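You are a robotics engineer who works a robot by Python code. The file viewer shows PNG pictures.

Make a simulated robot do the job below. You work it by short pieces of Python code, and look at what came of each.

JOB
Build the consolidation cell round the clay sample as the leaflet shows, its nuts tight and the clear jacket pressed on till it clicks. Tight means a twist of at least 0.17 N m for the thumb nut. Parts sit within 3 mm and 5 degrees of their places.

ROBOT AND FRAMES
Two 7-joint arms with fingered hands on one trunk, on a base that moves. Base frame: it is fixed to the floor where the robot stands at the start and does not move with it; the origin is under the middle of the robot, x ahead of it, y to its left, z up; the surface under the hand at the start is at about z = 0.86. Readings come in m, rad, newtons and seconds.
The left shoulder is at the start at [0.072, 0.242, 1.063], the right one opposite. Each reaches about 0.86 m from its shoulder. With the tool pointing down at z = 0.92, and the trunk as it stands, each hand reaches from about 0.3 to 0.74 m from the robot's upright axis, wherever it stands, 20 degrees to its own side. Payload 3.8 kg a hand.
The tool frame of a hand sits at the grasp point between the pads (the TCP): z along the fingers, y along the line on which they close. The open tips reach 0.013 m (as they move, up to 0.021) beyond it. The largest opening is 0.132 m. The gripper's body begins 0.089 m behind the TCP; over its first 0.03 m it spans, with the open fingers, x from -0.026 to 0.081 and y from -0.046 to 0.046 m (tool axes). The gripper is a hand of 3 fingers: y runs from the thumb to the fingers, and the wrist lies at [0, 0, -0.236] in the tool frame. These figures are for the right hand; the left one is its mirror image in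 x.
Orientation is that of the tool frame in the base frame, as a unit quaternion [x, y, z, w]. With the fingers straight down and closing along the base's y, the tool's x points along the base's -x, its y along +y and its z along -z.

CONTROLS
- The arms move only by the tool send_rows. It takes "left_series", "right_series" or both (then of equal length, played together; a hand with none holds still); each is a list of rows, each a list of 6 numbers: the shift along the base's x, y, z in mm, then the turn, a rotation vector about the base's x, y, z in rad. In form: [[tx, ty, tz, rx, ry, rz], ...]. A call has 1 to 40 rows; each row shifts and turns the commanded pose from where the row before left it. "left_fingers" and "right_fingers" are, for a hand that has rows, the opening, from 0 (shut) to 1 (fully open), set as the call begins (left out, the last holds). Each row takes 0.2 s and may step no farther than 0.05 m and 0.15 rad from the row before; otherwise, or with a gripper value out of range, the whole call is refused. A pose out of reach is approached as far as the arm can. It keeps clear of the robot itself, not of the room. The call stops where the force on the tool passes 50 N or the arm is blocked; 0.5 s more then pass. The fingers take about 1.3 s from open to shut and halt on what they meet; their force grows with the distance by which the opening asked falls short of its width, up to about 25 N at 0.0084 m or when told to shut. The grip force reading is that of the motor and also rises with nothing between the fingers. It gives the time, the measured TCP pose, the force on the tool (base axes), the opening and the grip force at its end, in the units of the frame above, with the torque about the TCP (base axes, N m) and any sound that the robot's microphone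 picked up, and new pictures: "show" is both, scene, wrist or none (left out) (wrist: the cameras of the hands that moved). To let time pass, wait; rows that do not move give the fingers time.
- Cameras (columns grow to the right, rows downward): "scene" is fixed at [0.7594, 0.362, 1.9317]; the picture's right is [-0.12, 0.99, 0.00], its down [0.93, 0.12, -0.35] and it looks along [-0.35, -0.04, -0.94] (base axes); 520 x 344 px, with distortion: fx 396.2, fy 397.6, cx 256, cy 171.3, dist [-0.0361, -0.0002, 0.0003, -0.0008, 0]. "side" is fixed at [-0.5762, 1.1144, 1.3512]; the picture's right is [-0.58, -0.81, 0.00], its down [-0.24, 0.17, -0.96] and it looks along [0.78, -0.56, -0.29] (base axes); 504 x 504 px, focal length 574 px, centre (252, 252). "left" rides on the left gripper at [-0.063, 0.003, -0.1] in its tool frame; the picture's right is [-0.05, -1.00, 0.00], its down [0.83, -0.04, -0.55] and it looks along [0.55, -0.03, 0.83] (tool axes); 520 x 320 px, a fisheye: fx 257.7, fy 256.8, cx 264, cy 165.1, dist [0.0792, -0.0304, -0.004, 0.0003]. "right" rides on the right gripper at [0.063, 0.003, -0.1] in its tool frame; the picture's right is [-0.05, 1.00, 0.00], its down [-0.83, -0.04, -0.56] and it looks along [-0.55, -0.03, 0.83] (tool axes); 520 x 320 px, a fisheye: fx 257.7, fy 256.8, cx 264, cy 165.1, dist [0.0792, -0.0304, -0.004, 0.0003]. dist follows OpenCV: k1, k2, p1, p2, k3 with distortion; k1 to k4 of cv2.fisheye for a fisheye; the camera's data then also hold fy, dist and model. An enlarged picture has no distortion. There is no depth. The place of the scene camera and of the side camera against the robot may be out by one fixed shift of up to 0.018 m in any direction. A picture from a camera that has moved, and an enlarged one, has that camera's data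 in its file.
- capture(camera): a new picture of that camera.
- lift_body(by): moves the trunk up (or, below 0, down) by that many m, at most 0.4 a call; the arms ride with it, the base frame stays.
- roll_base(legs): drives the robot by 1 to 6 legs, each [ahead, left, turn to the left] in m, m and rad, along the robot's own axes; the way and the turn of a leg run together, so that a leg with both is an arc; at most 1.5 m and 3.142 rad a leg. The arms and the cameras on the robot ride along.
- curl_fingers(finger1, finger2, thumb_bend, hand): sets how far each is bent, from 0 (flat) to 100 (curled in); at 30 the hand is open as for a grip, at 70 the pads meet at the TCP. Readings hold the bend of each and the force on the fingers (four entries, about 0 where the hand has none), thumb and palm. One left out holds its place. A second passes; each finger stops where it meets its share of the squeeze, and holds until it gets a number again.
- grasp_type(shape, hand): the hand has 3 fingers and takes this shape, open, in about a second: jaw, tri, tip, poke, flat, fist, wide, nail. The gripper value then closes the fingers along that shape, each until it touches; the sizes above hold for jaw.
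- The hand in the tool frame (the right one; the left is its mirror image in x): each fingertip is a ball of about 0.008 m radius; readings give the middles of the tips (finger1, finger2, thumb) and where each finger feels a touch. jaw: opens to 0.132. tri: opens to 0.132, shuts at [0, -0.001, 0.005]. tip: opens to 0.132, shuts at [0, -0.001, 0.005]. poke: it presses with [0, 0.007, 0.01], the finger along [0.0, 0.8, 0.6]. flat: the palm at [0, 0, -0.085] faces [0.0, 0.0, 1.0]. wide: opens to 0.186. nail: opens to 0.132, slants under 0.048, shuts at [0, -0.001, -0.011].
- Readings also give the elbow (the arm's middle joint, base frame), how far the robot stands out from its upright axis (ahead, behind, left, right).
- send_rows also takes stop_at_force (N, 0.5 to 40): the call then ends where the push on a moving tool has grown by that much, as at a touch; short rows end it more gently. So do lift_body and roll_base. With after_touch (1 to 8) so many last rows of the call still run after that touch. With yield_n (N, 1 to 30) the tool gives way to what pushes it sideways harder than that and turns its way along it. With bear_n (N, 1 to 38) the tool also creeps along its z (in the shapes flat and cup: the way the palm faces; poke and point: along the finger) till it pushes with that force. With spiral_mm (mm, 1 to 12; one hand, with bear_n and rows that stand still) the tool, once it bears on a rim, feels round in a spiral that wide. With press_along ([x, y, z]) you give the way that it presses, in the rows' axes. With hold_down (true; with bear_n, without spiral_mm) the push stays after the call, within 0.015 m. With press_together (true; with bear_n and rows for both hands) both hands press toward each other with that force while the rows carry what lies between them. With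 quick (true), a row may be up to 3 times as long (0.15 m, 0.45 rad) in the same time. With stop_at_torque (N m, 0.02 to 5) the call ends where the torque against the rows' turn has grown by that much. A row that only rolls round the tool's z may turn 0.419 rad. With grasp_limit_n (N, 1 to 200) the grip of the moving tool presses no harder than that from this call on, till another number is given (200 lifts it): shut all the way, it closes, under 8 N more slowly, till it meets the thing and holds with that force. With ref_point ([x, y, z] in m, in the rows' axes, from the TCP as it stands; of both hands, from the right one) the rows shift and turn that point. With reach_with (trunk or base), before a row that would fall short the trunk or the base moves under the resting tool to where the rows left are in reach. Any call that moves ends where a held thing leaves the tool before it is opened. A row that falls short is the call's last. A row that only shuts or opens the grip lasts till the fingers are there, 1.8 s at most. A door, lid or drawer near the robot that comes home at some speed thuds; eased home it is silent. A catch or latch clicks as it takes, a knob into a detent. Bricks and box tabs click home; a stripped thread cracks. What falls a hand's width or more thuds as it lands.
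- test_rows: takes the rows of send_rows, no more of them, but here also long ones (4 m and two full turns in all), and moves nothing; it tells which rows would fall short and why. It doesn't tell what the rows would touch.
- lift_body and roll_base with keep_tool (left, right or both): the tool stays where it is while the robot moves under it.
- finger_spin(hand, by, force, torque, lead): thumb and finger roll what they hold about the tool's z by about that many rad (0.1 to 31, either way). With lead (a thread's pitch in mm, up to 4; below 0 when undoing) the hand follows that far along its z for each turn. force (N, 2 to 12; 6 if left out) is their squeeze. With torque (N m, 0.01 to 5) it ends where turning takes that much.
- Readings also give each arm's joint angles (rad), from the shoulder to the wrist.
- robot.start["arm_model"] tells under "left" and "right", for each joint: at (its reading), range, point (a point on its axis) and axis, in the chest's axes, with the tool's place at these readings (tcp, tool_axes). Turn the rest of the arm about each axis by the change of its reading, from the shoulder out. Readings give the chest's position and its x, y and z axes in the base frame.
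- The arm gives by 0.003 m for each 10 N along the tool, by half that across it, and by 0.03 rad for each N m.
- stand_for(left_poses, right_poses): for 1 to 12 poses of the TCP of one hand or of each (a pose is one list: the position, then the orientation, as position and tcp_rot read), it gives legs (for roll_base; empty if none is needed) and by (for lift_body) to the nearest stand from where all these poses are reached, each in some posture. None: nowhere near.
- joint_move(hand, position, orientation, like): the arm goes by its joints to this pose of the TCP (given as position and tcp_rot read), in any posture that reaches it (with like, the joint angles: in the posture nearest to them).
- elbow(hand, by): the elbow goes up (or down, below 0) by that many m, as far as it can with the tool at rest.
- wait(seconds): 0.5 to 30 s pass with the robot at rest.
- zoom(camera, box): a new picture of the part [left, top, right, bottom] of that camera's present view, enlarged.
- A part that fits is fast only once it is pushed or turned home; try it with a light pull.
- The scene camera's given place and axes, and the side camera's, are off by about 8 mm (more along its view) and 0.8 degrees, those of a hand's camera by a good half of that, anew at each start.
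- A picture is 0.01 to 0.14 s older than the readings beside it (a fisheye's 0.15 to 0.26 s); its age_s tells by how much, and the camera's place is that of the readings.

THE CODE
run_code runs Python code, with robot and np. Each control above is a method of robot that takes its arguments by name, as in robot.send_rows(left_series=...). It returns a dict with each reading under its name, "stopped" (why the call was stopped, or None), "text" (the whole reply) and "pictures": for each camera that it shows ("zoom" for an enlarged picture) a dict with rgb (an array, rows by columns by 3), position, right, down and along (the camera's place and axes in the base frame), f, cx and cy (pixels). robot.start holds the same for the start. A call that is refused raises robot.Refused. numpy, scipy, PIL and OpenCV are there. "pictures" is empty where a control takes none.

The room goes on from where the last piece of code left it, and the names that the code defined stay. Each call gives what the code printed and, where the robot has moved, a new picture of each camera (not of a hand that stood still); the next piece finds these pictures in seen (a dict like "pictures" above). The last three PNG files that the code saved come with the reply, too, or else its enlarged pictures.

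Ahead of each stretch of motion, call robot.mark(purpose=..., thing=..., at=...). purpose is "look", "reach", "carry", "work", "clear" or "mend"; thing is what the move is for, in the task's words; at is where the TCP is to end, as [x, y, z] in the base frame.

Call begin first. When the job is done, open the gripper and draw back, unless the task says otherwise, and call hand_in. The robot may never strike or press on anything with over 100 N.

Request:
begin()

```text
The code runs in /workdir/runs/start0.
time_s: 0.0
left_position: [0.3709, 0.4837, 1.1837]
left_tcp_rot: [0.0, 1.0, 0.0, 0.0]
left_ft_force: [0.0, -1.1, 0.7]
left_torque: [-0.02, 0.03, 0.0]
left_gripper_width: 0.1318
left_grip_force: 0.1
left_shape: jaw
left_bend: [30.0, 30.0, 30.0]
left_finger forces: [0.0, 0.0, 0.0, 0.0, 0.1, 0.0]
left_fingertips: [[-0.0123, 0.075, 0.0047], [0.0121, 0.0738, 0.0047], [-0.0002, -0.0745, 0.0039]]
left_joint angles: [0.682, 2.302, 0.133, 1.339, -0.916, 2.011, -1.482]
left_elbow: [0.1072, 0.4822, 1.2768]
right_position: [0.3645, 0.072, 1.0686]
right_tcp_rot: [0.001, 1.0, -0.001, 0.0]
right_ft_force: [-0.3, 0.5, 0.1]
right_torque: [0.01, -0.01, -0.03]
right_gripper_width: 0.1319
right_grip_force: 0.0
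right_shape: jaw
right_bend: [30.0, 30.0, 30.0]
right_finger forces: [0.0, 0.0, 0.0, 0.0, 0.0, 0.1]
right_fingertips: [[0.0117, 0.074, 0.0052], [-0.0118, 0.0747, 0.0058], [0.0005, -0.0752, 0.0038]]
right_joint angles: [2.251, 0.449, -0.859, 1.637, 1.854, -2.011, 0.229]
right_elbow: [0.3962, -0.1929, 1.1708]
trunk travel left (down, up): [-0.375, 0.107]
robot x, y, heading: [-0.0032, -0.0006, -0.0]
stands out: [0.46, 0.28, 0.566, 0.301]
chest position: [0.041, -0.0001, 1.074]
chest axes: [[0.8929, 0.0, -0.4503], [0.0, 1.0, 0.0], [0.4503, 0.0, 0.8929]]
at 0 s; pictures: scene, right, left, side
```

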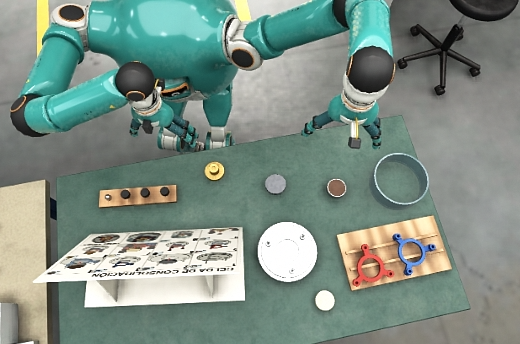

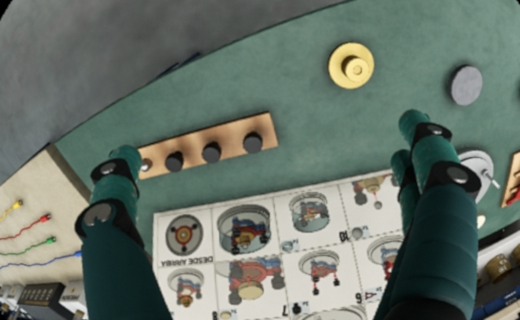

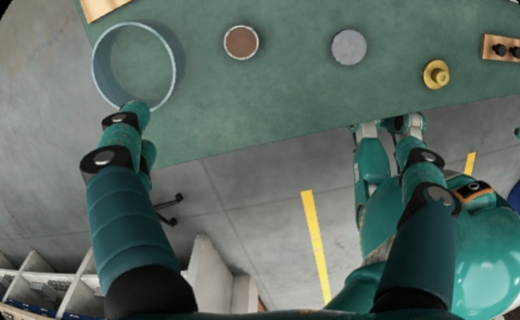

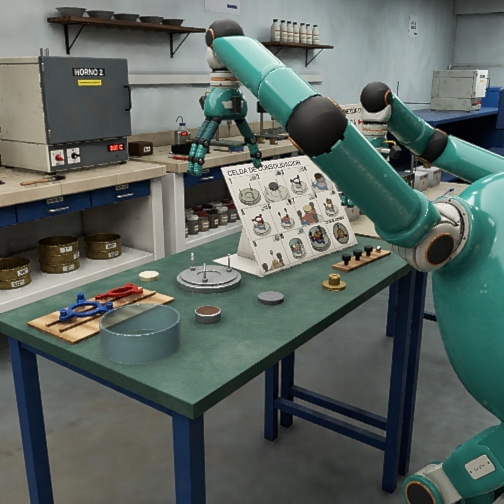

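```python
import numpy as np, cv2
from PIL import Image
print(robot.start.keys())
for k,v in robot.start['pictures'].items():
    print(k, {kk:(vv if kk!='rgb' else vv.shape) for kk,vv in v.items()})
def save(p,name,scale=1):
    im=Image.fromarray(np.asarray(p['rgb']).astype(np.uint8))
    if scale!=1: im=im.resize((int(im.width*scale),int(im.height*scale)),Image.LANCZOS)
    im.save(name)
z=robot.zoom(camera='side',box=[215,150,365,285])
p=z['pictures']['zoom']; print({kk:(vv if kk!='rgb' else vv.shape) for kk,vv in p.items()})
save(p,'a.png',2)
z=robot.zoom(camera='scene',box=[30,215,250,310]); save(z['pictures']['zoom'],'b.png',2)
z=robot.zoom(camera='right',box=[140,160,420,320]); save(z['pictures']['zoom'],'c.png',2)
print(z['text'])
```

```text
dict_keys(['stopped', 'text', 'time_s', 'left_position', 'left_tcp_rot', 'left_ft_force', 'left_torque', 'left_gripper_width', 'left_grip_force', 'left_shape', 'left_bend', 'left_finger forces', 'left_fingertips', 'left_joint angles', 'left_elbow', 'right_position', 'right_tcp_rot', 'right_ft_force', 'right_torque', 'right_gripper_width', 'right_grip_force', 'right_shape', 'right_bend', 'right_finger forces', 'right_fingertips', 'right_joint angles', 'right_elbow', 'trunk travel left (down, up)', 'robot x, y, heading', 'stands out', 'chest position', 'chest axes', 'pictures', 'arm_model'])
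scene {'position': array([0.7594, 0.362 , 1.9317]), 'right': array([-0.1241,  0.9923,  0.    ]), 'down': array([ 0.9283,  0.1161, -0.3533]), 'along': array([-0.3506, -0.0438, -0.9355]), 'f': 396.2, 'cx': 256.0, 'cy': 171.3, 'fy': 397.6, 'dist': array([-0.0361, -0.0002,  0.0003, -0.0008,  0.    ]), 'model': 'radial', 'age_s': 0.066, 'rgb': (344, 520, 3)}
right {'position': array([0.3035, 0.0752, 1.1711]), 'right': array([ 5.410e-02,  9.986e-01, -1.000e-04]), 'down': array([ 0.8312, -0.0449,  0.5541]), 'along': array([ 0.5533, -0.03  , -0.8324]), 'f': 257.7, 'cx': 264.0, 'cy': 165.1, 'fy': 256.8, 'dist': array([ 0.0792, -0.0304, -0.004 ,  0.0003]), 'model': 'fisheye', 'age_s': 0.188, 'rgb': (320, 520, 3)}
left {'position': array([0.4336, 0.4863, 1.2831]), 'right': array([ 0.0531, -0.9986, -0.    ]), 'down': array([-0.8315, -0.0442,  0.5537]), 'along': array([-0.5529, -0.0294, -0.8327]), 'f': 257.7, 'cx': 264.0, 'cy': 165.1, 'fy': 256.8, 'dist': array([ 0.0792, -0.0304, -0.004 ,  0.0003]), 'model': 'fisheye', 'age_s': 0.228, 'rgb': (320, 520, 3)}
side {'position': array([-0.5762,  1.1144,  1.3512]), 'right': array([-0.584 , -0.8118,  0.    ]), 'down': array([-0.2391,  0.172 , -0.9556]), 'along': array([ 0.7758, -0.5581, -0.2945]), 'f': 574.5, 'cx': 252.0, 'cy': 252.0, 'age_s': 0.084, 'rgb': (504, 504, 3)}
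{'position': array([-0.5762,  1.1144,  1.3512]), 'right': array([-0.584 , -0.8118,  0.    ]), 'down': array([-0.2391,  0.172 , -0.9556]), 'along': array([ 0.7758, -0.5581, -0.2945]), 'f': 1930.2, 'cx': 124.3, 'cy': 367.9, 'age_s': 0.084, 'rgb': (504, 504, 3)}
1.51 times; it has an f, cx and cy of its own
at 0 s; pictures: a.png, b.png, c.png
```

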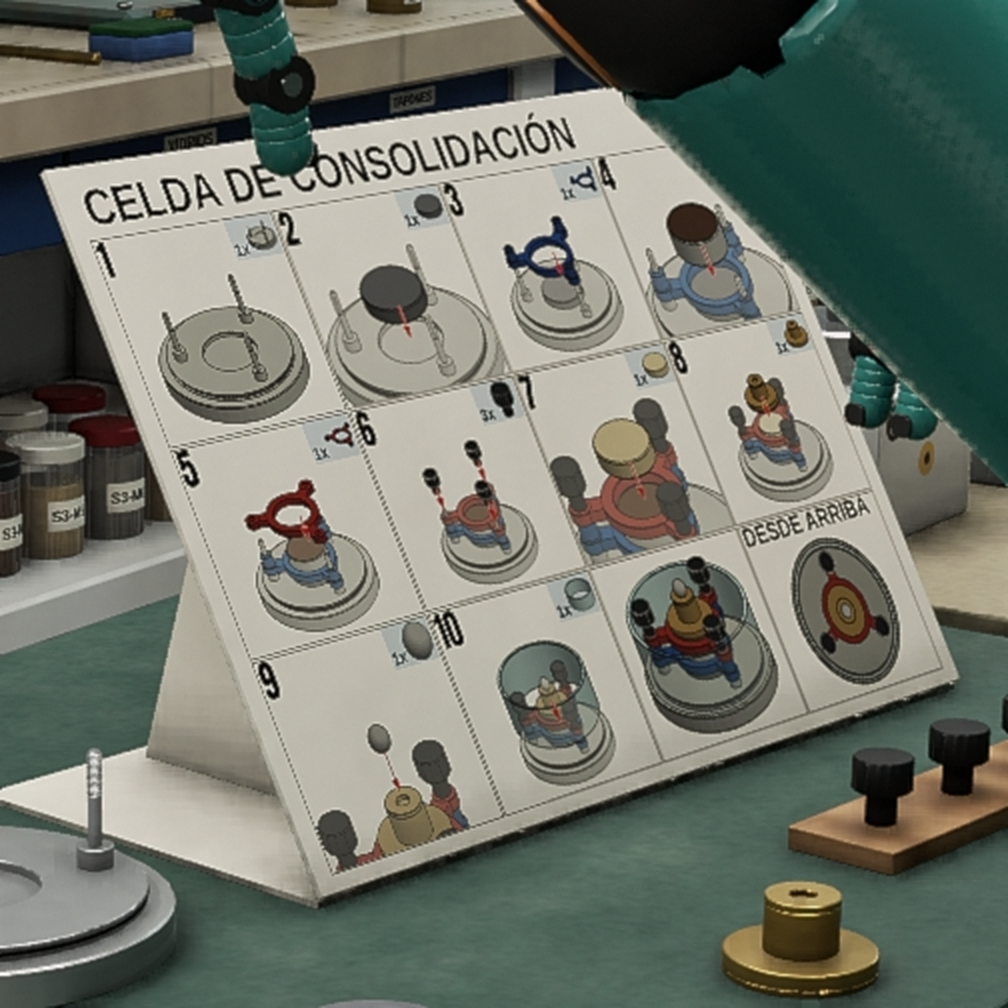

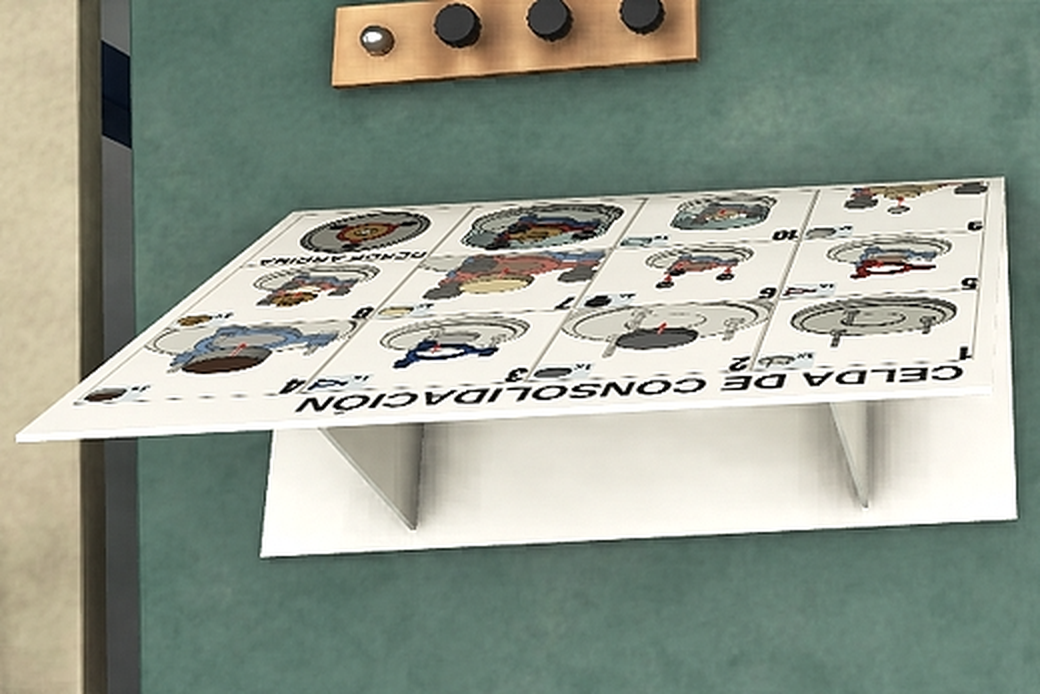

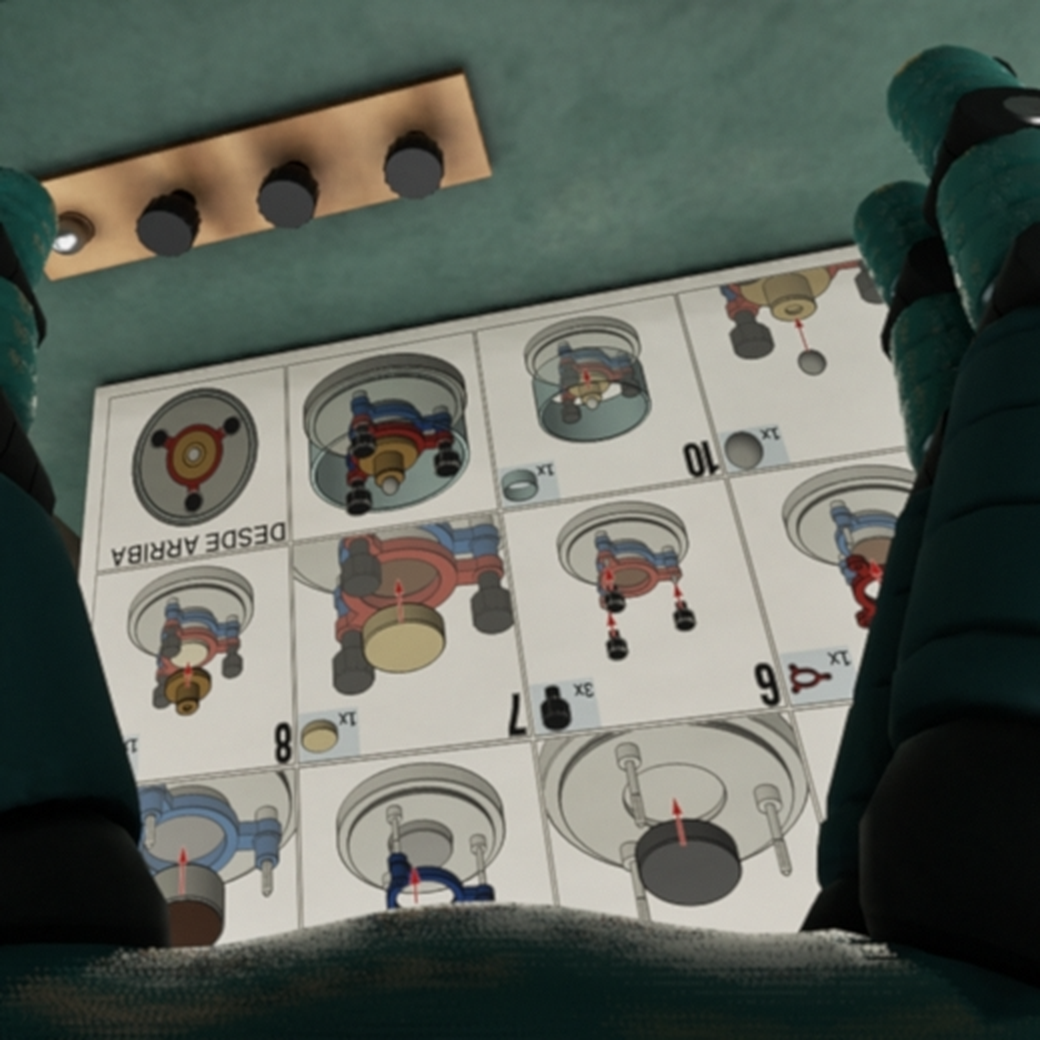

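```python
def Z(cam,box,name,scale=2):
    z=robot.zoom(camera=cam,box=box); p=z['pictures']['zoom']; save(p,name,scale); return p
p1=Z('side',[225,170,285,230],'a.png')
p2=Z('side',[275,165,335,225],'b.png')
p3=Z('side',[245,220,305,280],'c.png')
```

```text
at 0 s; pictures: a.png, b.png, c.png
```

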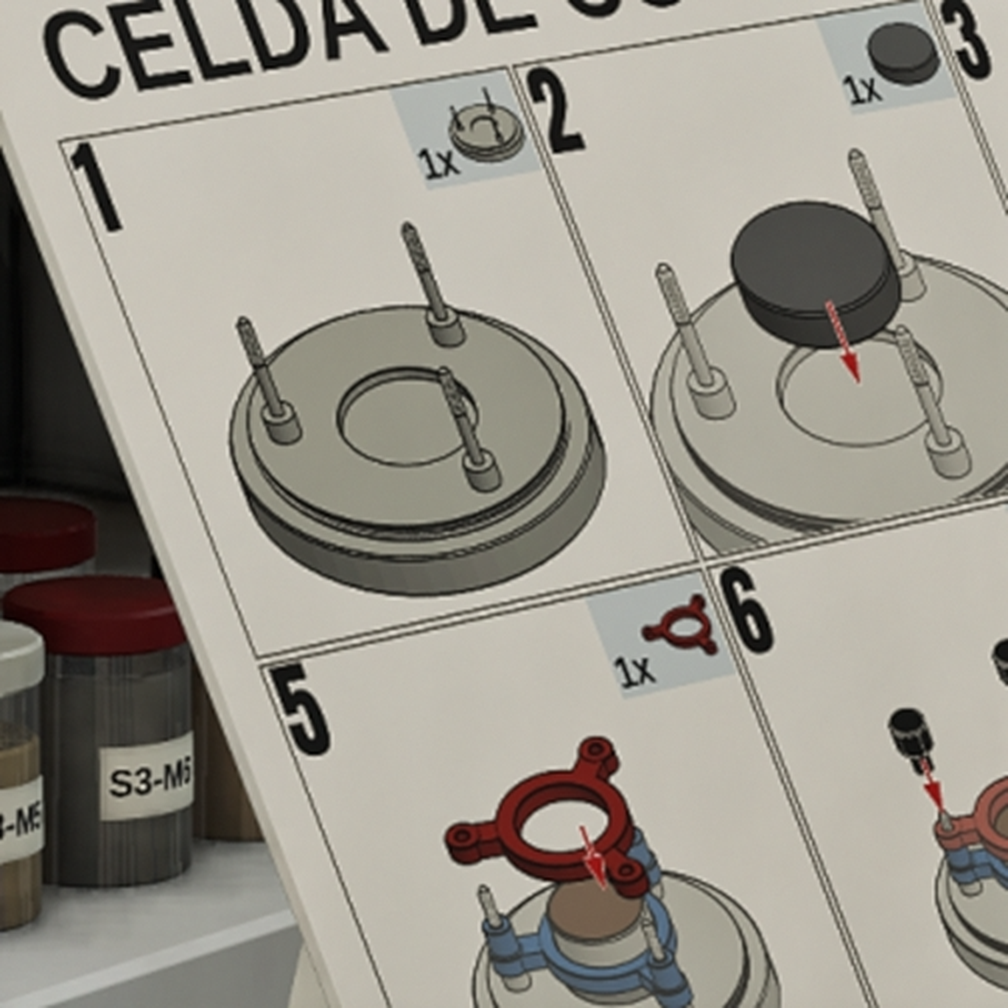

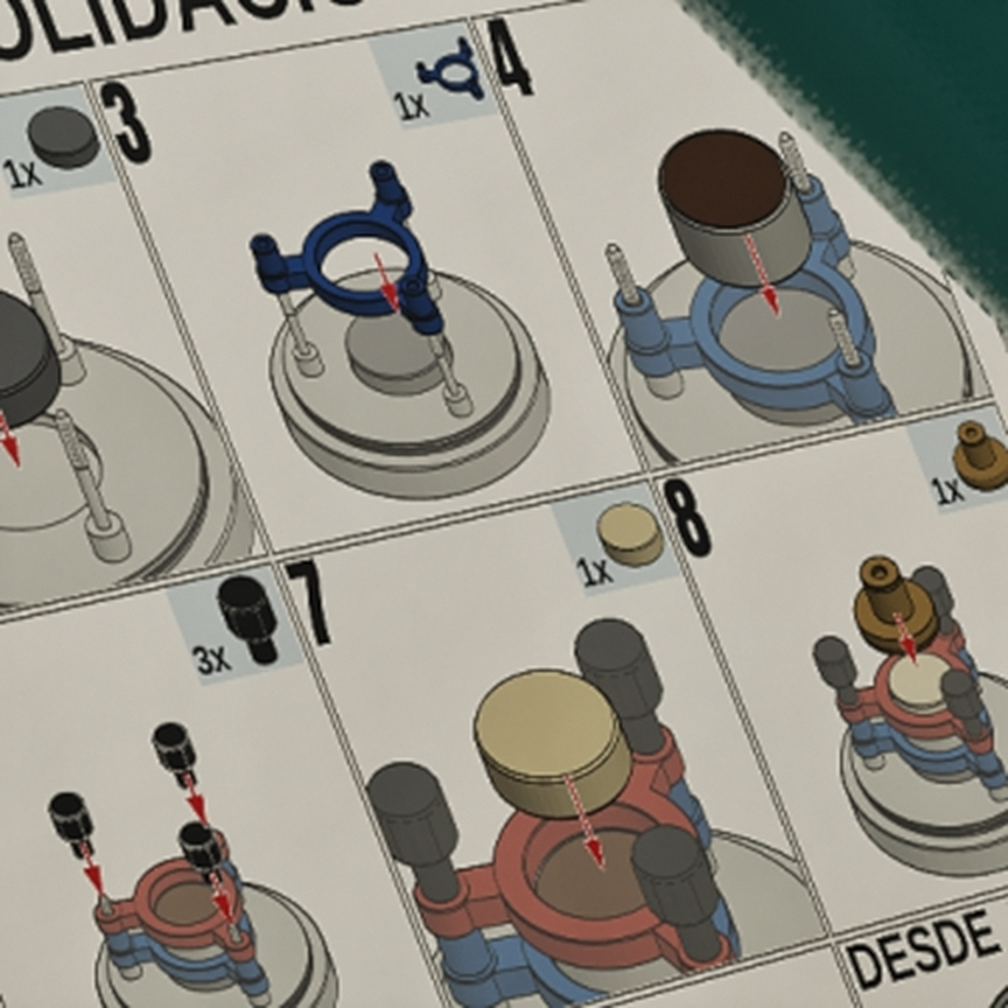

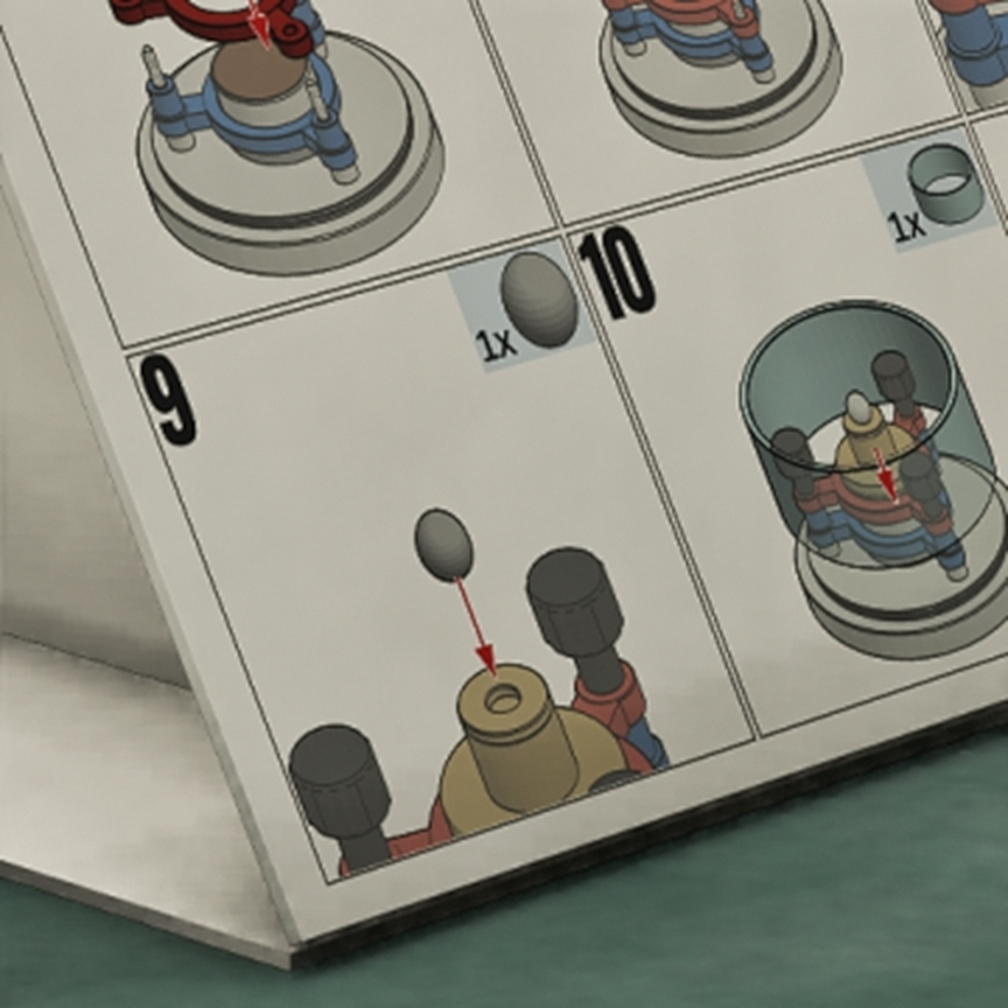

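```python
p1=Z('side',[295,205,360,270],'a.png')
p2=Z('scene',[240,160,360,320],'b.png')
p3=Z('scene',[325,140,465,300],'c.png')
```

```text
at 0 s; pictures: a.png, b.png, c.png
```

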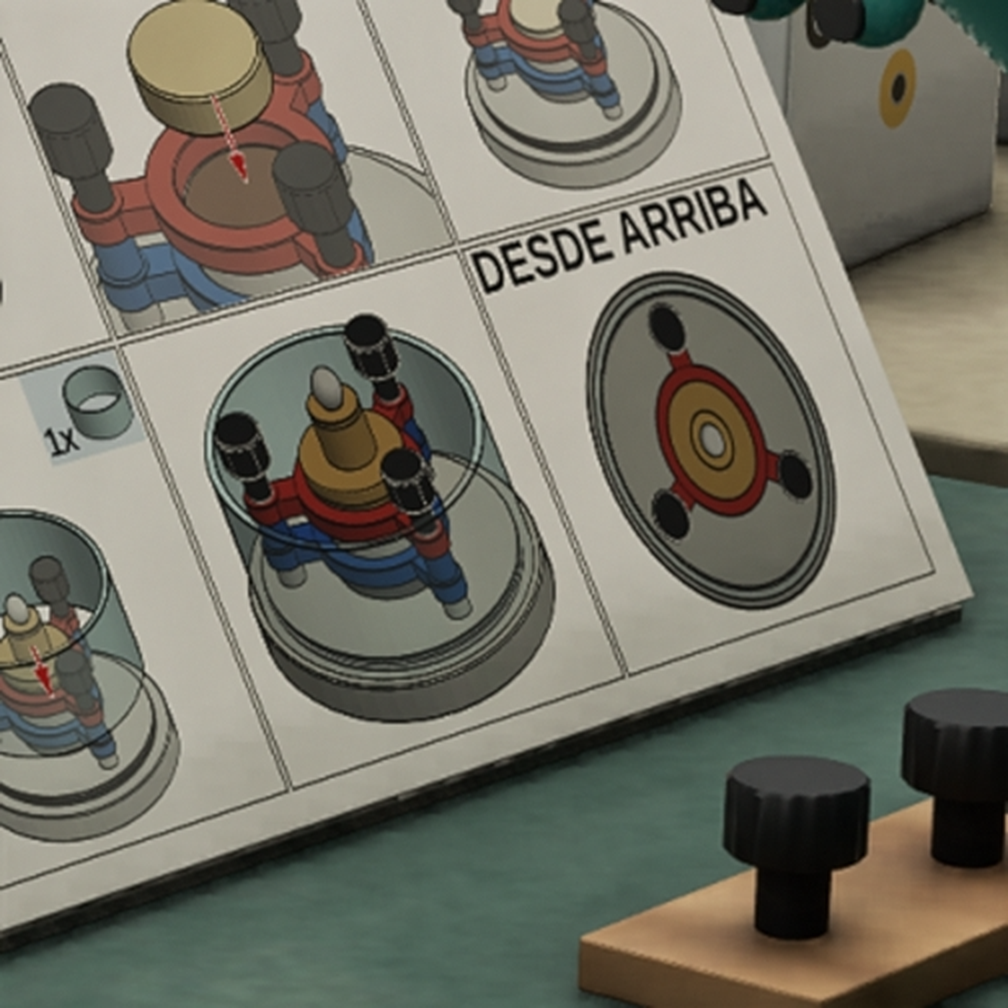

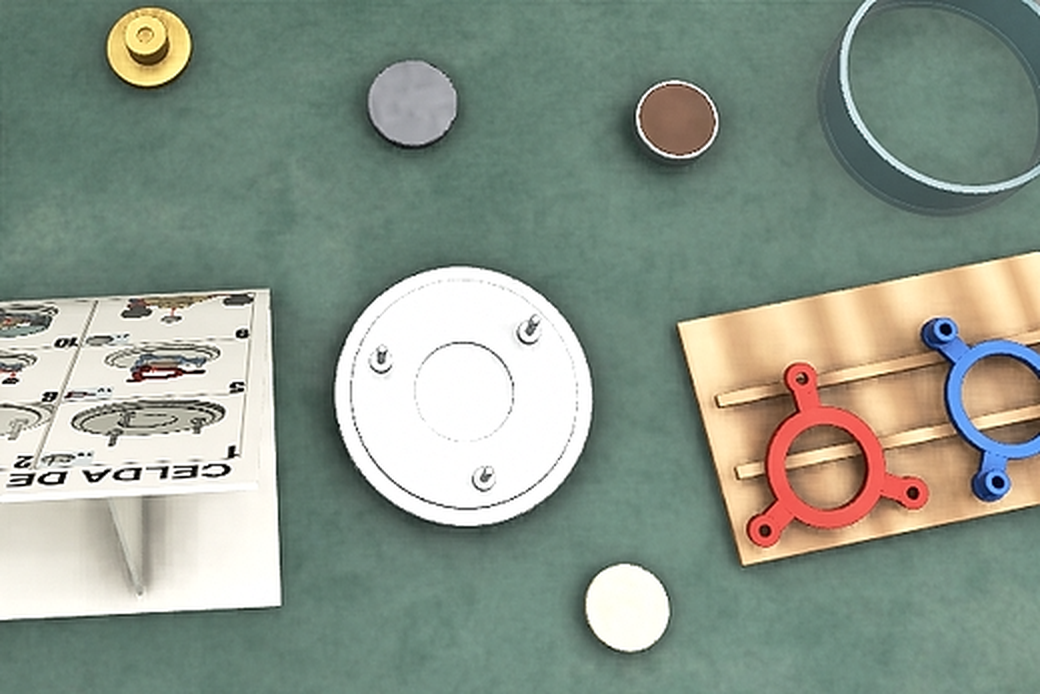

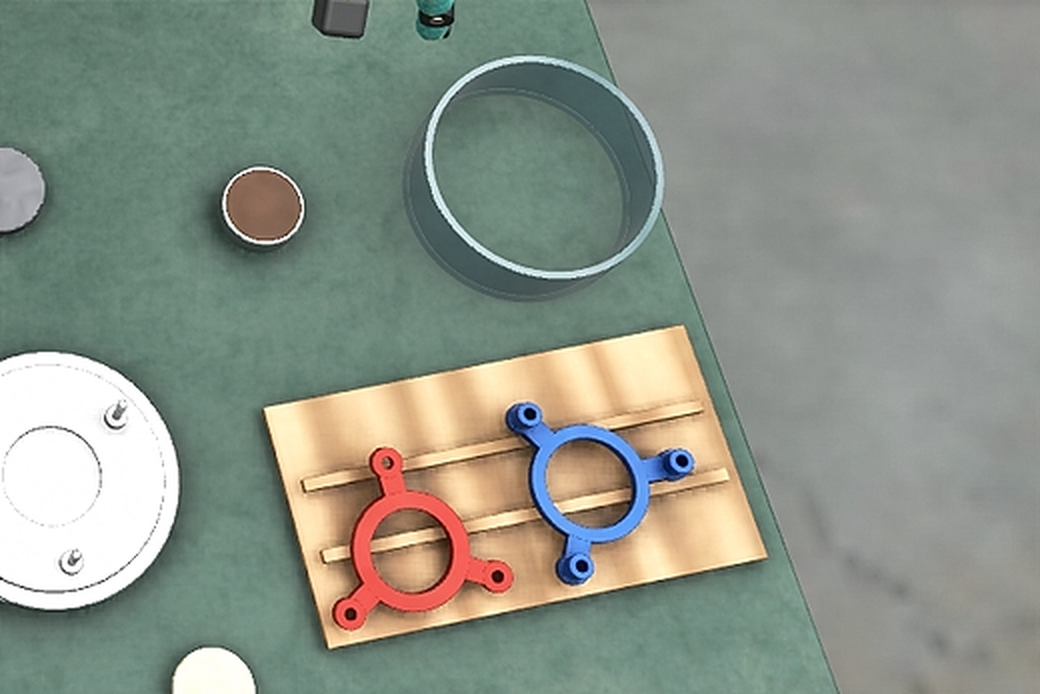

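```python
p1=Z('side',[170,240,250,320],'a.png')
p2=Z('side',[25,260,125,360],'b.png')
p3=Z('side',[90,270,190,370],'c.png')
```

```text
at 0 s; pictures: a.png, b.png, c.png
```

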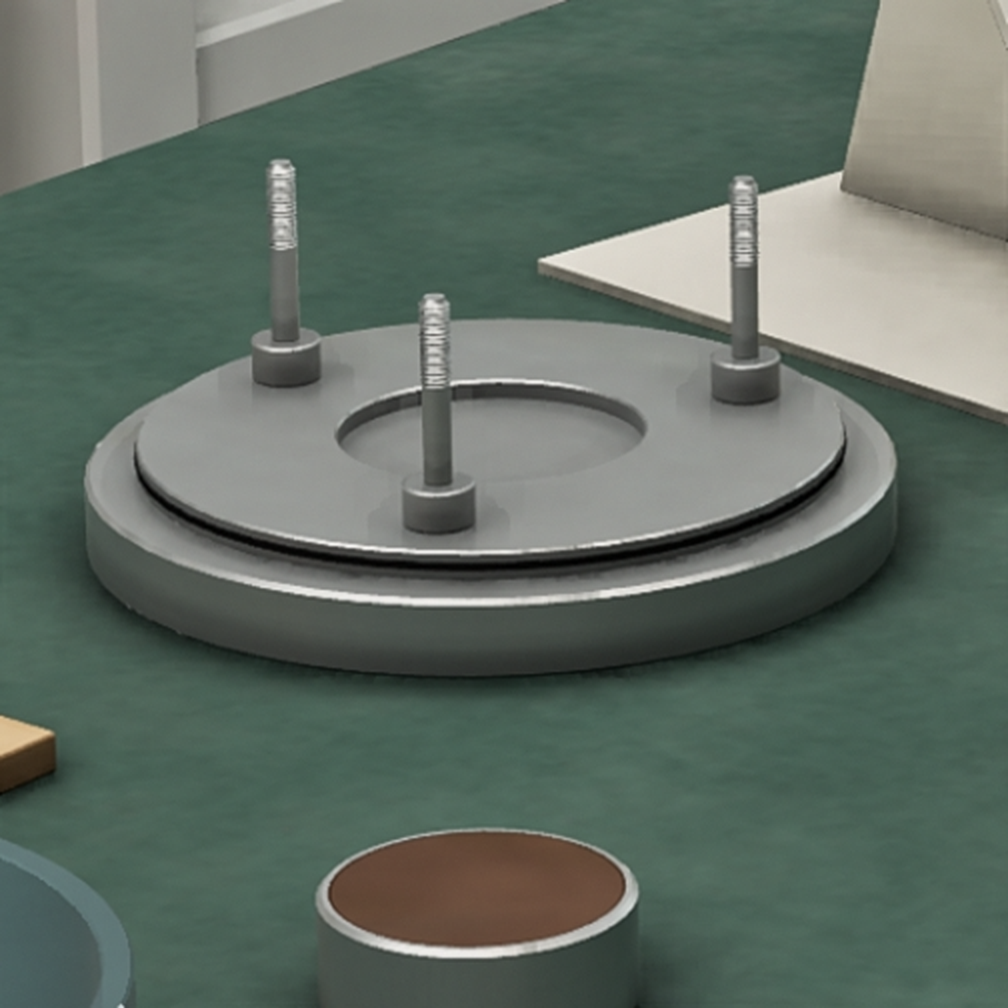

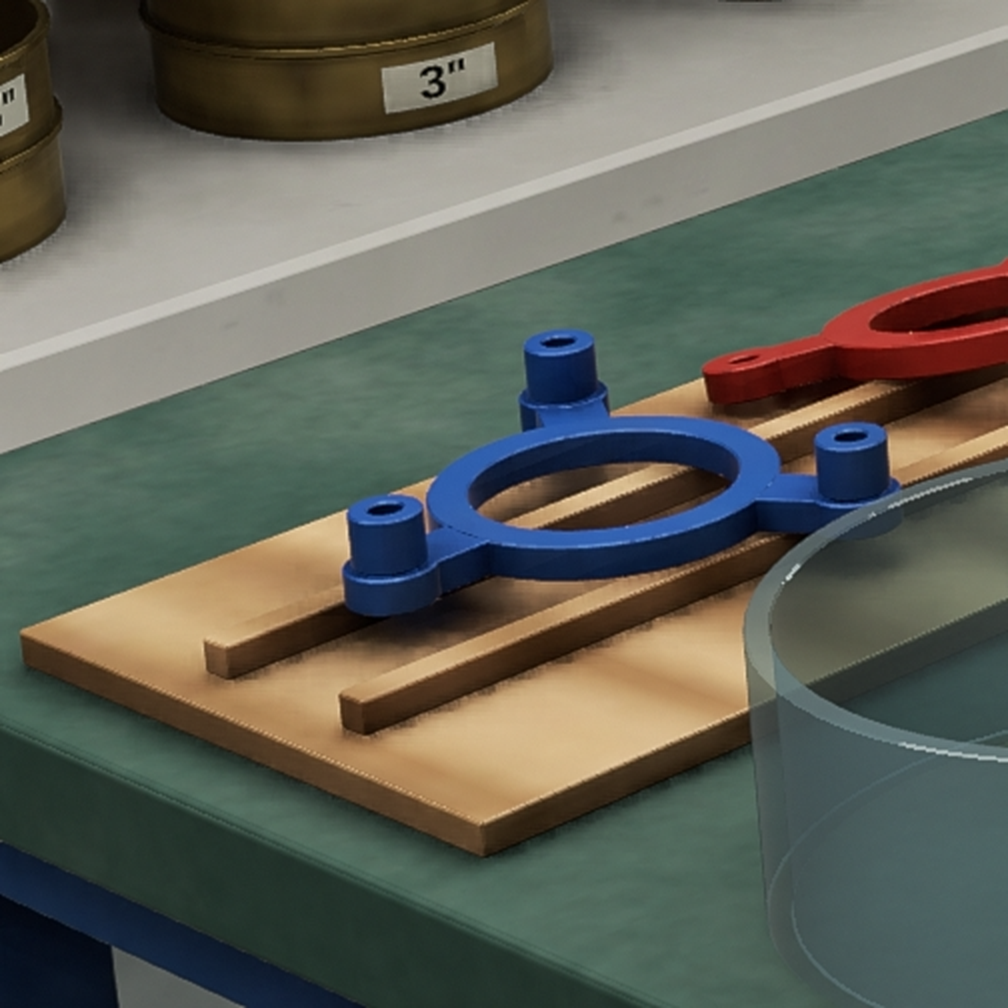

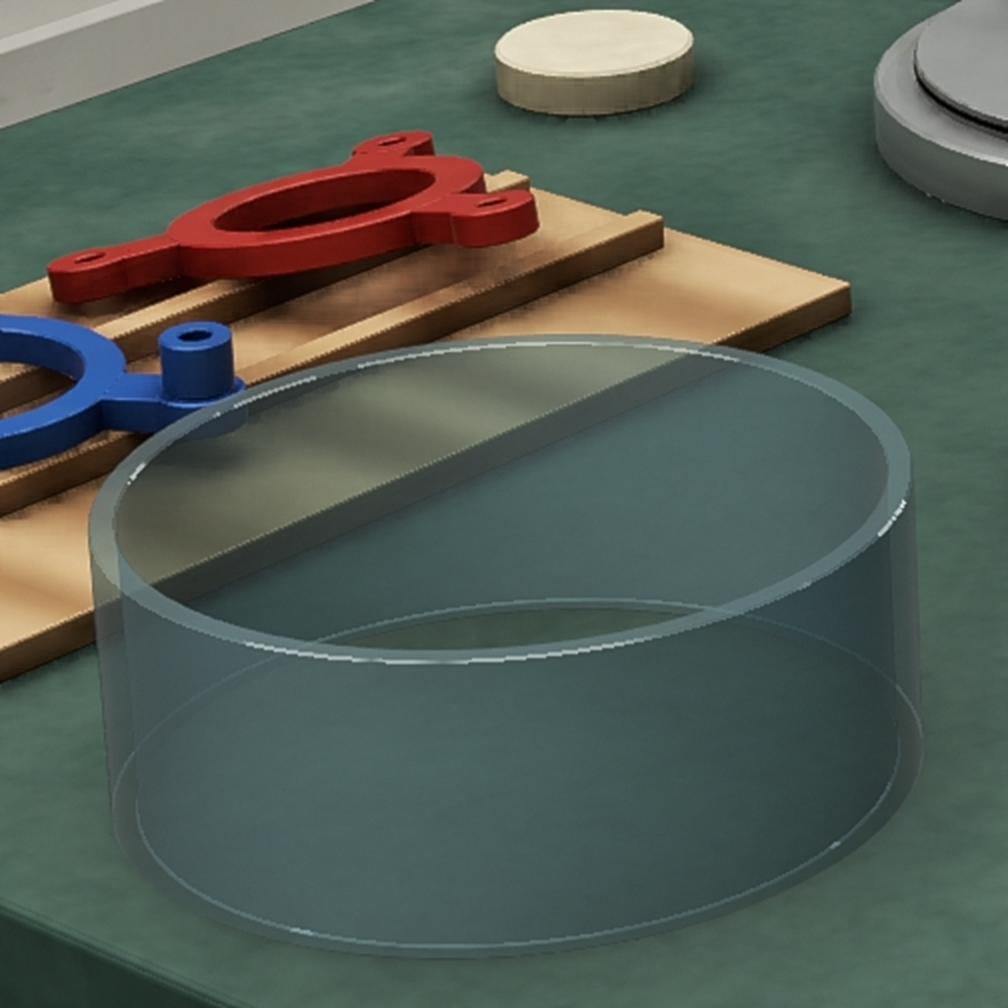

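```python
p1=Z('side',[85,265,165,325],'a.png')
p2=Z('side',[315,230,395,300],'b.png')
p3=Z('side',[185,270,295,340],'c.png')
```

```text
at 0 s; pictures: a.png, b.png, c.png
```

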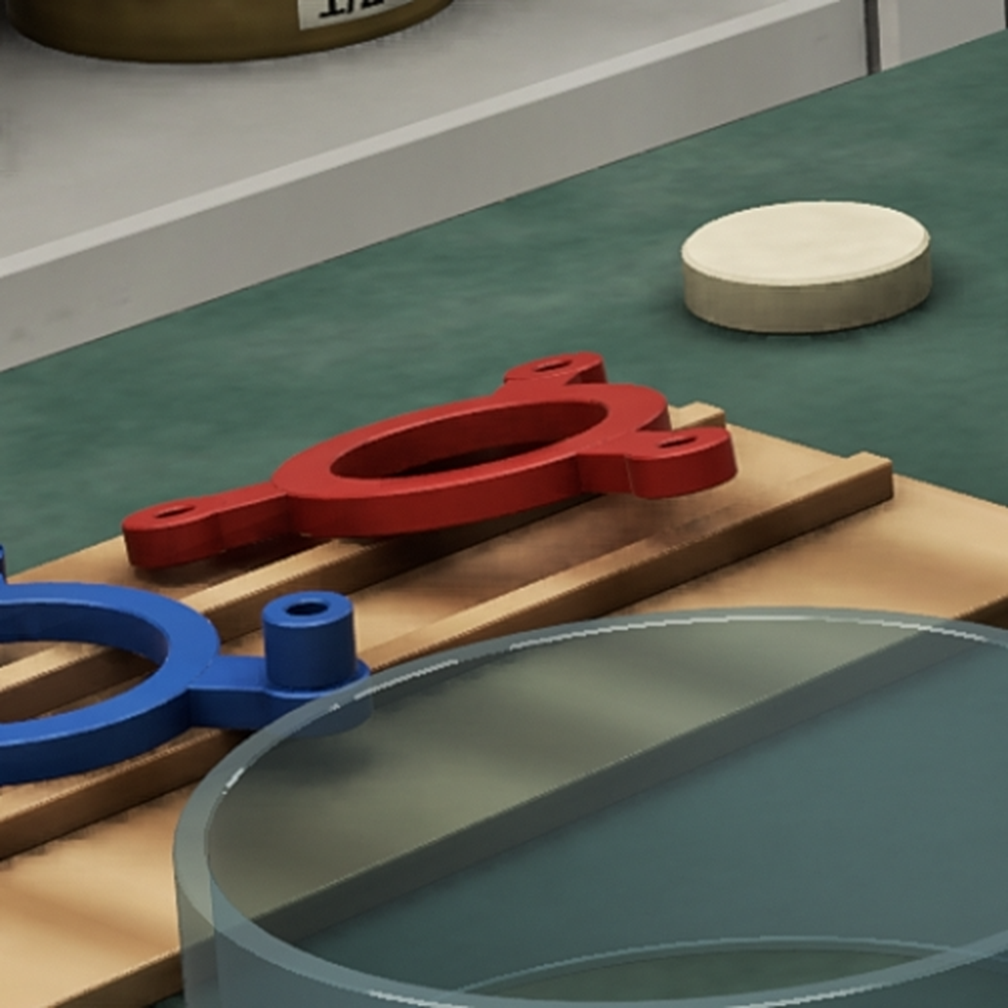

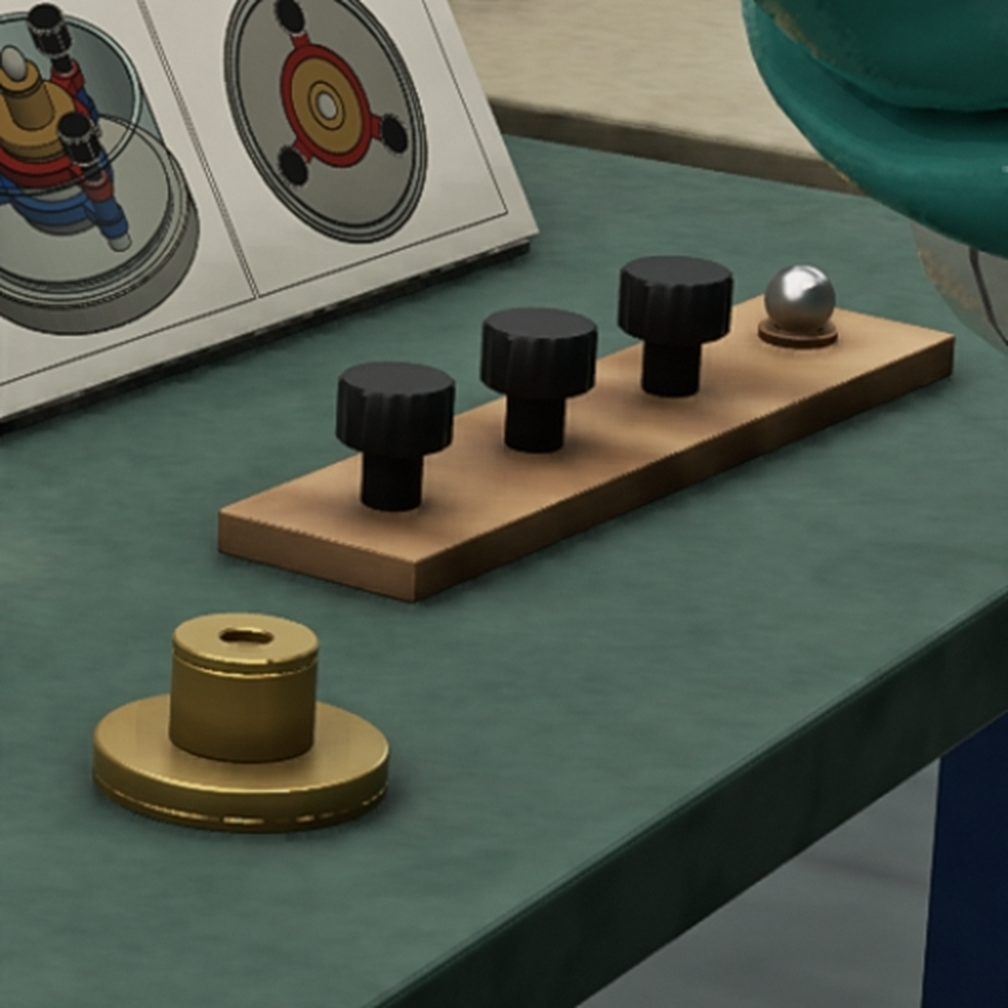

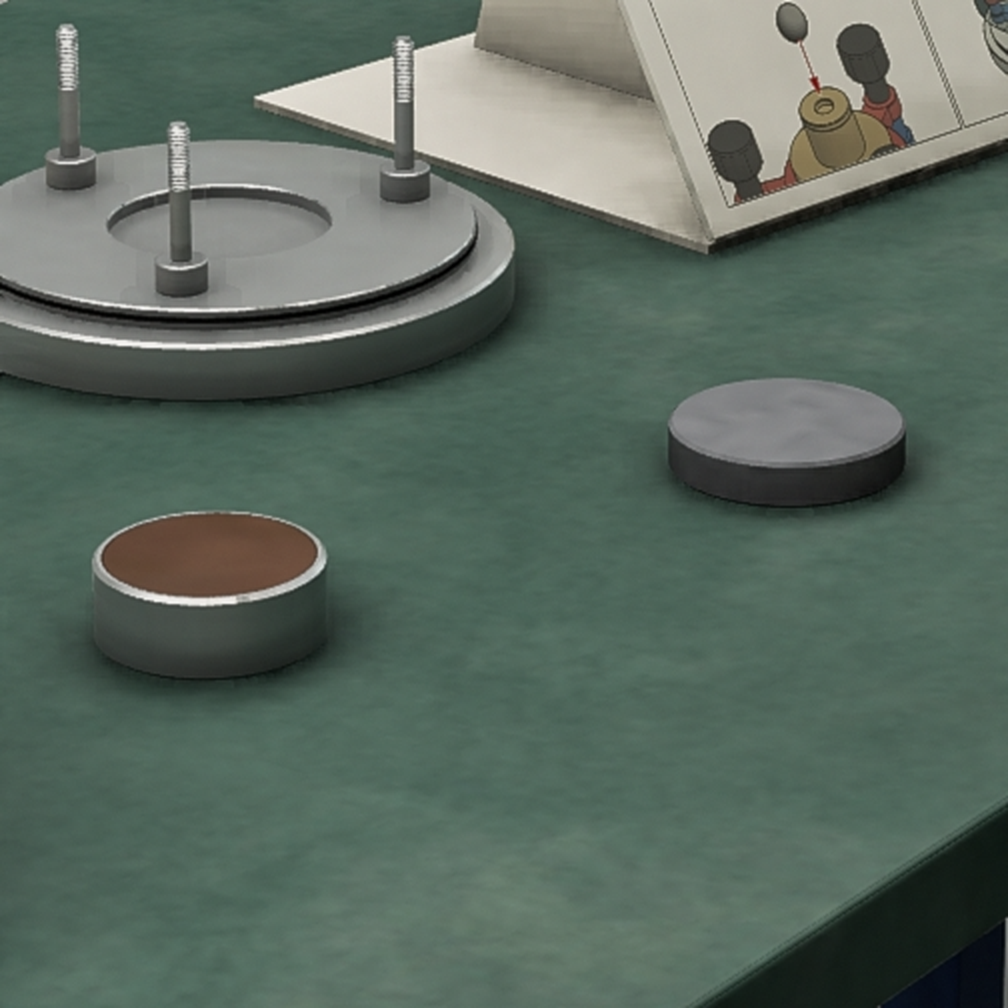

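```python
src = r'''
import numpy as np, cv2, pickle
from PIL import Image, ImageDraw
from scipy.spatial.transform import Rotation as Rot
from scipy.optimize import least_squares
from scipy.ndimage import map_coordinates, gaussian_filter
np.set_printoptions(precision=4,suppress=True,linewidth=160)
def camR(p): 
    M=np.array([p['right'],p['down'],p['along']],float).T
    U,_,Vt=np.linalg.svd(M); return U@Vt
def pose(p,cal=None):
    cal=CAL if cal is None else cal
    R=camR(p); t=np.array(p['position'],float)
    e=cal[p['cam']]
    if p['cam'] in('scene','side'):
        return t+e[:3], Rot.from_rotvec(e[3:6]).as_matrix()@R
    T=p['toolR']
    return t+T@e[:3], T@Rot.from_rotvec(e[3:6]).as_matrix()@T.T@R
def fsc(p,cal=None):
    cal=CAL if cal is None else cal
    return 1+cal[p['cam']][6]
def proj(p,X,cal=None):
    t,R=pose(p,cal); c=(np.atleast_2d(X)-t)@R
    x=c[:,0]/c[:,2]; y=c[:,1]/c[:,2]
    m=p.get('model')
    if m=='fisheye':
        r=np.hypot(c[:,0],c[:,1])+1e-12; th=np.arctan2(r,c[:,2]); k=p['dist']
        td=th*(1+k[0]*th**2+k[1]*th**4+k[2]*th**6+k[3]*th**8); x=c[:,0]*td/r; y=c[:,1]*td/r
    elif m=='radial':
        k1,k2,p1,p2,k3=p['dist']; r2=x*x+y*y; s=1+k1*r2+k2*r2**2+k3*r2**3
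        x,y=x*s+2*p1*x*y+p2*(r2+2*x*x), y*s+p1*(r2+2*y*y)+2*p2*x*y
    s=fsc(p,cal)
    return np.c_[p['f']*s*x+p['cx'],p.get('fy',p['f'])*s*y+p['cy']]
def rays(p,uv,cal=None):
    uv=np.atleast_2d(np.array(uv,float)); t,R=pose(p,cal); s=fsc(p,cal)
    x=(uv[:,0]-p['cx'])/p['f']/s; y=(uv[:,1]-p['cy'])/p.get('fy',p['f'])/s
    m=p.get('model')
    if m=='fisheye':
        td=np.hypot(x,y)+1e-12; th=td.copy(); k=p['dist']
        for _ in range(30): th=td/(1+k[0]*th**2+k[1]*th**4+k[2]*th**6+k[3]*th**8)
        d=np.c_[x/td*np.sin(th),y/td*np.sin(th),np.cos(th)]
    else:
        if m=='radial':
            u=cv2.undistortPoints(np.c_[x,y].reshape(-1,1,2),np.eye(3),np.array(p['dist'])).reshape(-1,2); x,y=u.T
        d=np.c_[x,y,np.ones_like(x)]
    d=d@R.T; return t,d/np.linalg.norm(d,axis=1)[:,None]
def onz(p,uv,z,cal=None):
    t,d=rays(p,uv,cal); return t+d*((z-t[2])/d[:,2])[:,None]
def tri(obs,cal=None):
    A=np.zeros((3,3)); b=np.zeros(3); L=[]
    for p,uv in obs:
        t,d=rays(p,uv,cal); d=d[0]; M=np.eye(3)-np.outer(d,d); A+=M; b+=M@t; L.append((M,t))
    X=np.linalg.solve(A,b); return X,[round(float(np.linalg.norm(M@(X-t)))*1000,2) for M,t in L]
def circ(c,r,n=(0,0,1),a0=0,a1=360,N=72):
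    n=np.array(n,float); n/=np.linalg.norm(n); u=np.array([1.,0,0]); u-=n*(u@n); u/=np.linalg.norm(u); v=np.cross(n,u)
    a=np.radians(np.linspace(a0,a1,N)); return np.array(c)+r*(np.cos(a)[:,None]*u+np.sin(a)[:,None]*v)
def show(p,name,curves=(),pts=(),uvs=(),scale=2,grid=0,gamma=1):
    a=np.asarray(p['rgb']).astype(float)
    if gamma!=1: a=255*(a/255)**gamma
    im=Image.fromarray(a.astype(np.uint8)); im=im.resize((int(im.width*scale),int(im.height*scale)),Image.BICUBIC); d=ImageDraw.Draw(im)
    S=lambda q:(np.array(q)+0.5)*scale-0.5
    if grid:
        for x in range(0,a.shape[1],grid): d.line([(S(x),0),(S(x),8)],fill='yellow'); d.text((S(x)+2,8),str(x),fill='yellow')
        for y in range(0,a.shape[0],grid): d.line([(0,S(y)),(8,S(y))],fill='yellow'); d.text((10,S(y)-4),str(y),fill='yellow')
    for c in curves:
        q=S(proj(p,c)); d.line([tuple(v) for v in q],fill=(255,0,255),width=1)
    for X in pts:
        q=S(proj(p,X)[0]); d.line([(q[0]-5,q[1]),(q[0]+5,q[1])],fill=(255,0,255)); d.line([(q[0],q[1]-5),(q[0],q[1]+5)],fill=(255,0,255))
    for u in uvs:
        for q in np.atleast_2d(u):
            q=S(q); d.ellipse([q[0]-1,q[1]-1,q[0]+1,q[1]+1],fill=(0,255,0))
    if name: im.save(name)
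    return im
def tile(ims,name,cols=2):
    w=max(i.width for i in ims); h=max(i.height for i in ims); rows=(len(ims)+cols-1)//cols
    M=Image.new('RGB',(w*cols,h*rows))
    for k,i in enumerate(ims): M.paste(i,((k%cols)*w,(k//cols)*h))
    M.save(name)
'''
open('lib.py','w').write(src); exec(src)
CAL={k:np.zeros(7) for k in('scene','side','left','right')}
ST=dict(robot.start)
def tag(p,cam,r=None):
    p=dict(p); p['cam']=cam; r=r if (r is not None and 'left_tcp_rot' in r) else ST
    if cam in('left','right'):
        p['toolR']=Rot.from_quat(r[cam+'_tcp_rot']).as_matrix(); p['toolp']=np.array(r[cam+'_position'])
    return p
def cap(cam):
    r=robot.capture(camera=cam); return tag(r['pictures'][cam],cam,r)
def zb(cam,box):
    r=robot.zoom(camera=cam,box=[float(b) for b in box]); return tag(r['pictures']['zoom'],cam,r)
F={c:cap(c) for c in CAL}
def zat(cam,X,k=6,full=None):
    p=full if full is not None else (F[cam] if cam in('scene','side') else cap(cam))
    u=proj(p,X)[0]; h,w=p['rgb'].shape[:2]
    hw=w/k/2; hh=h/k/2
    if cam in('left','right'): hw=hh=min(hw,hh) if False else hh
    u[0]=np.clip(u[0],hw,w-hw); u[1]=np.clip(u[1],hh,h-hh)
    return zb(cam,[u[0]-hw,u[1]-hh,u[0]+hw,u[1]+hh])
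r=robot.capture(camera='left'); print(r.keys(), r['text'])
r=robot.zoom(camera='left',box=[200,10,280,90]); print(r.keys(), r['text'], {k:v for k,v in r['pictures']['zoom'].items() if k!='rgb'})
sc=F['scene']; sd=F['side']
for n,a,b in [('base',(287.5,251),(209,274)),('stone',(275,183),(270.5,296.5)),('sample',(336.5,187),(208,311)),('cap',(213.5,168.5),(334.5,275)),('pale',(324.5,300),(149,273.5)),('jacket',(402,177),(140,320)),('nut1',(164.5,190.5),(346.5,255.5)),('ball',(108.5,197),(378.5,249))]:
    print(n,tri([(sc,a),(sd,b)]))
```

```text
dict_keys(['stopped', 'text', 'taken', 'pictures']) taken
dict_keys(['stopped', 'text', '5.26 times; it has an f, cx and cy of its own', 'pictures']) 5.26 times; it has an f, cx and cy of its own {'position': array([0.4336, 0.4863, 1.2831]), 'right': array([ 0.0531, -0.9986, -0.    ]), 'down': array([-0.8315, -0.0442,  0.5537]), 'along': array([-0.5529, -0.0294, -0.8327]), 'f': 1355.9, 'cx': 403.2, 'cy': 925.8, 'age_s': 0.228}
base (array([0.576 , 0.4204, 0.8809]), [3.21, 3.21])
stone (array([0.3891, 0.3693, 0.8695]), [0.96, 0.96])
sample (array([0.3823, 0.5408, 0.8788]), [1.99, 1.99])
cap (array([0.3726, 0.1903, 0.8883]), [3.38, 3.38])
pale (array([0.6877, 0.5279, 0.8728]), [2.16, 2.16])
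jacket (array([0.3447, 0.7113, 0.9162]), [2.43, 2.43])
nut1 (array([0.4556, 0.0679, 0.894 ]), [3.02, 3.02])
ball (array([ 0.4877, -0.0904,  0.8754]), [4.12, 4.12])
at 0 s; pictures: 022_zoom.png
```

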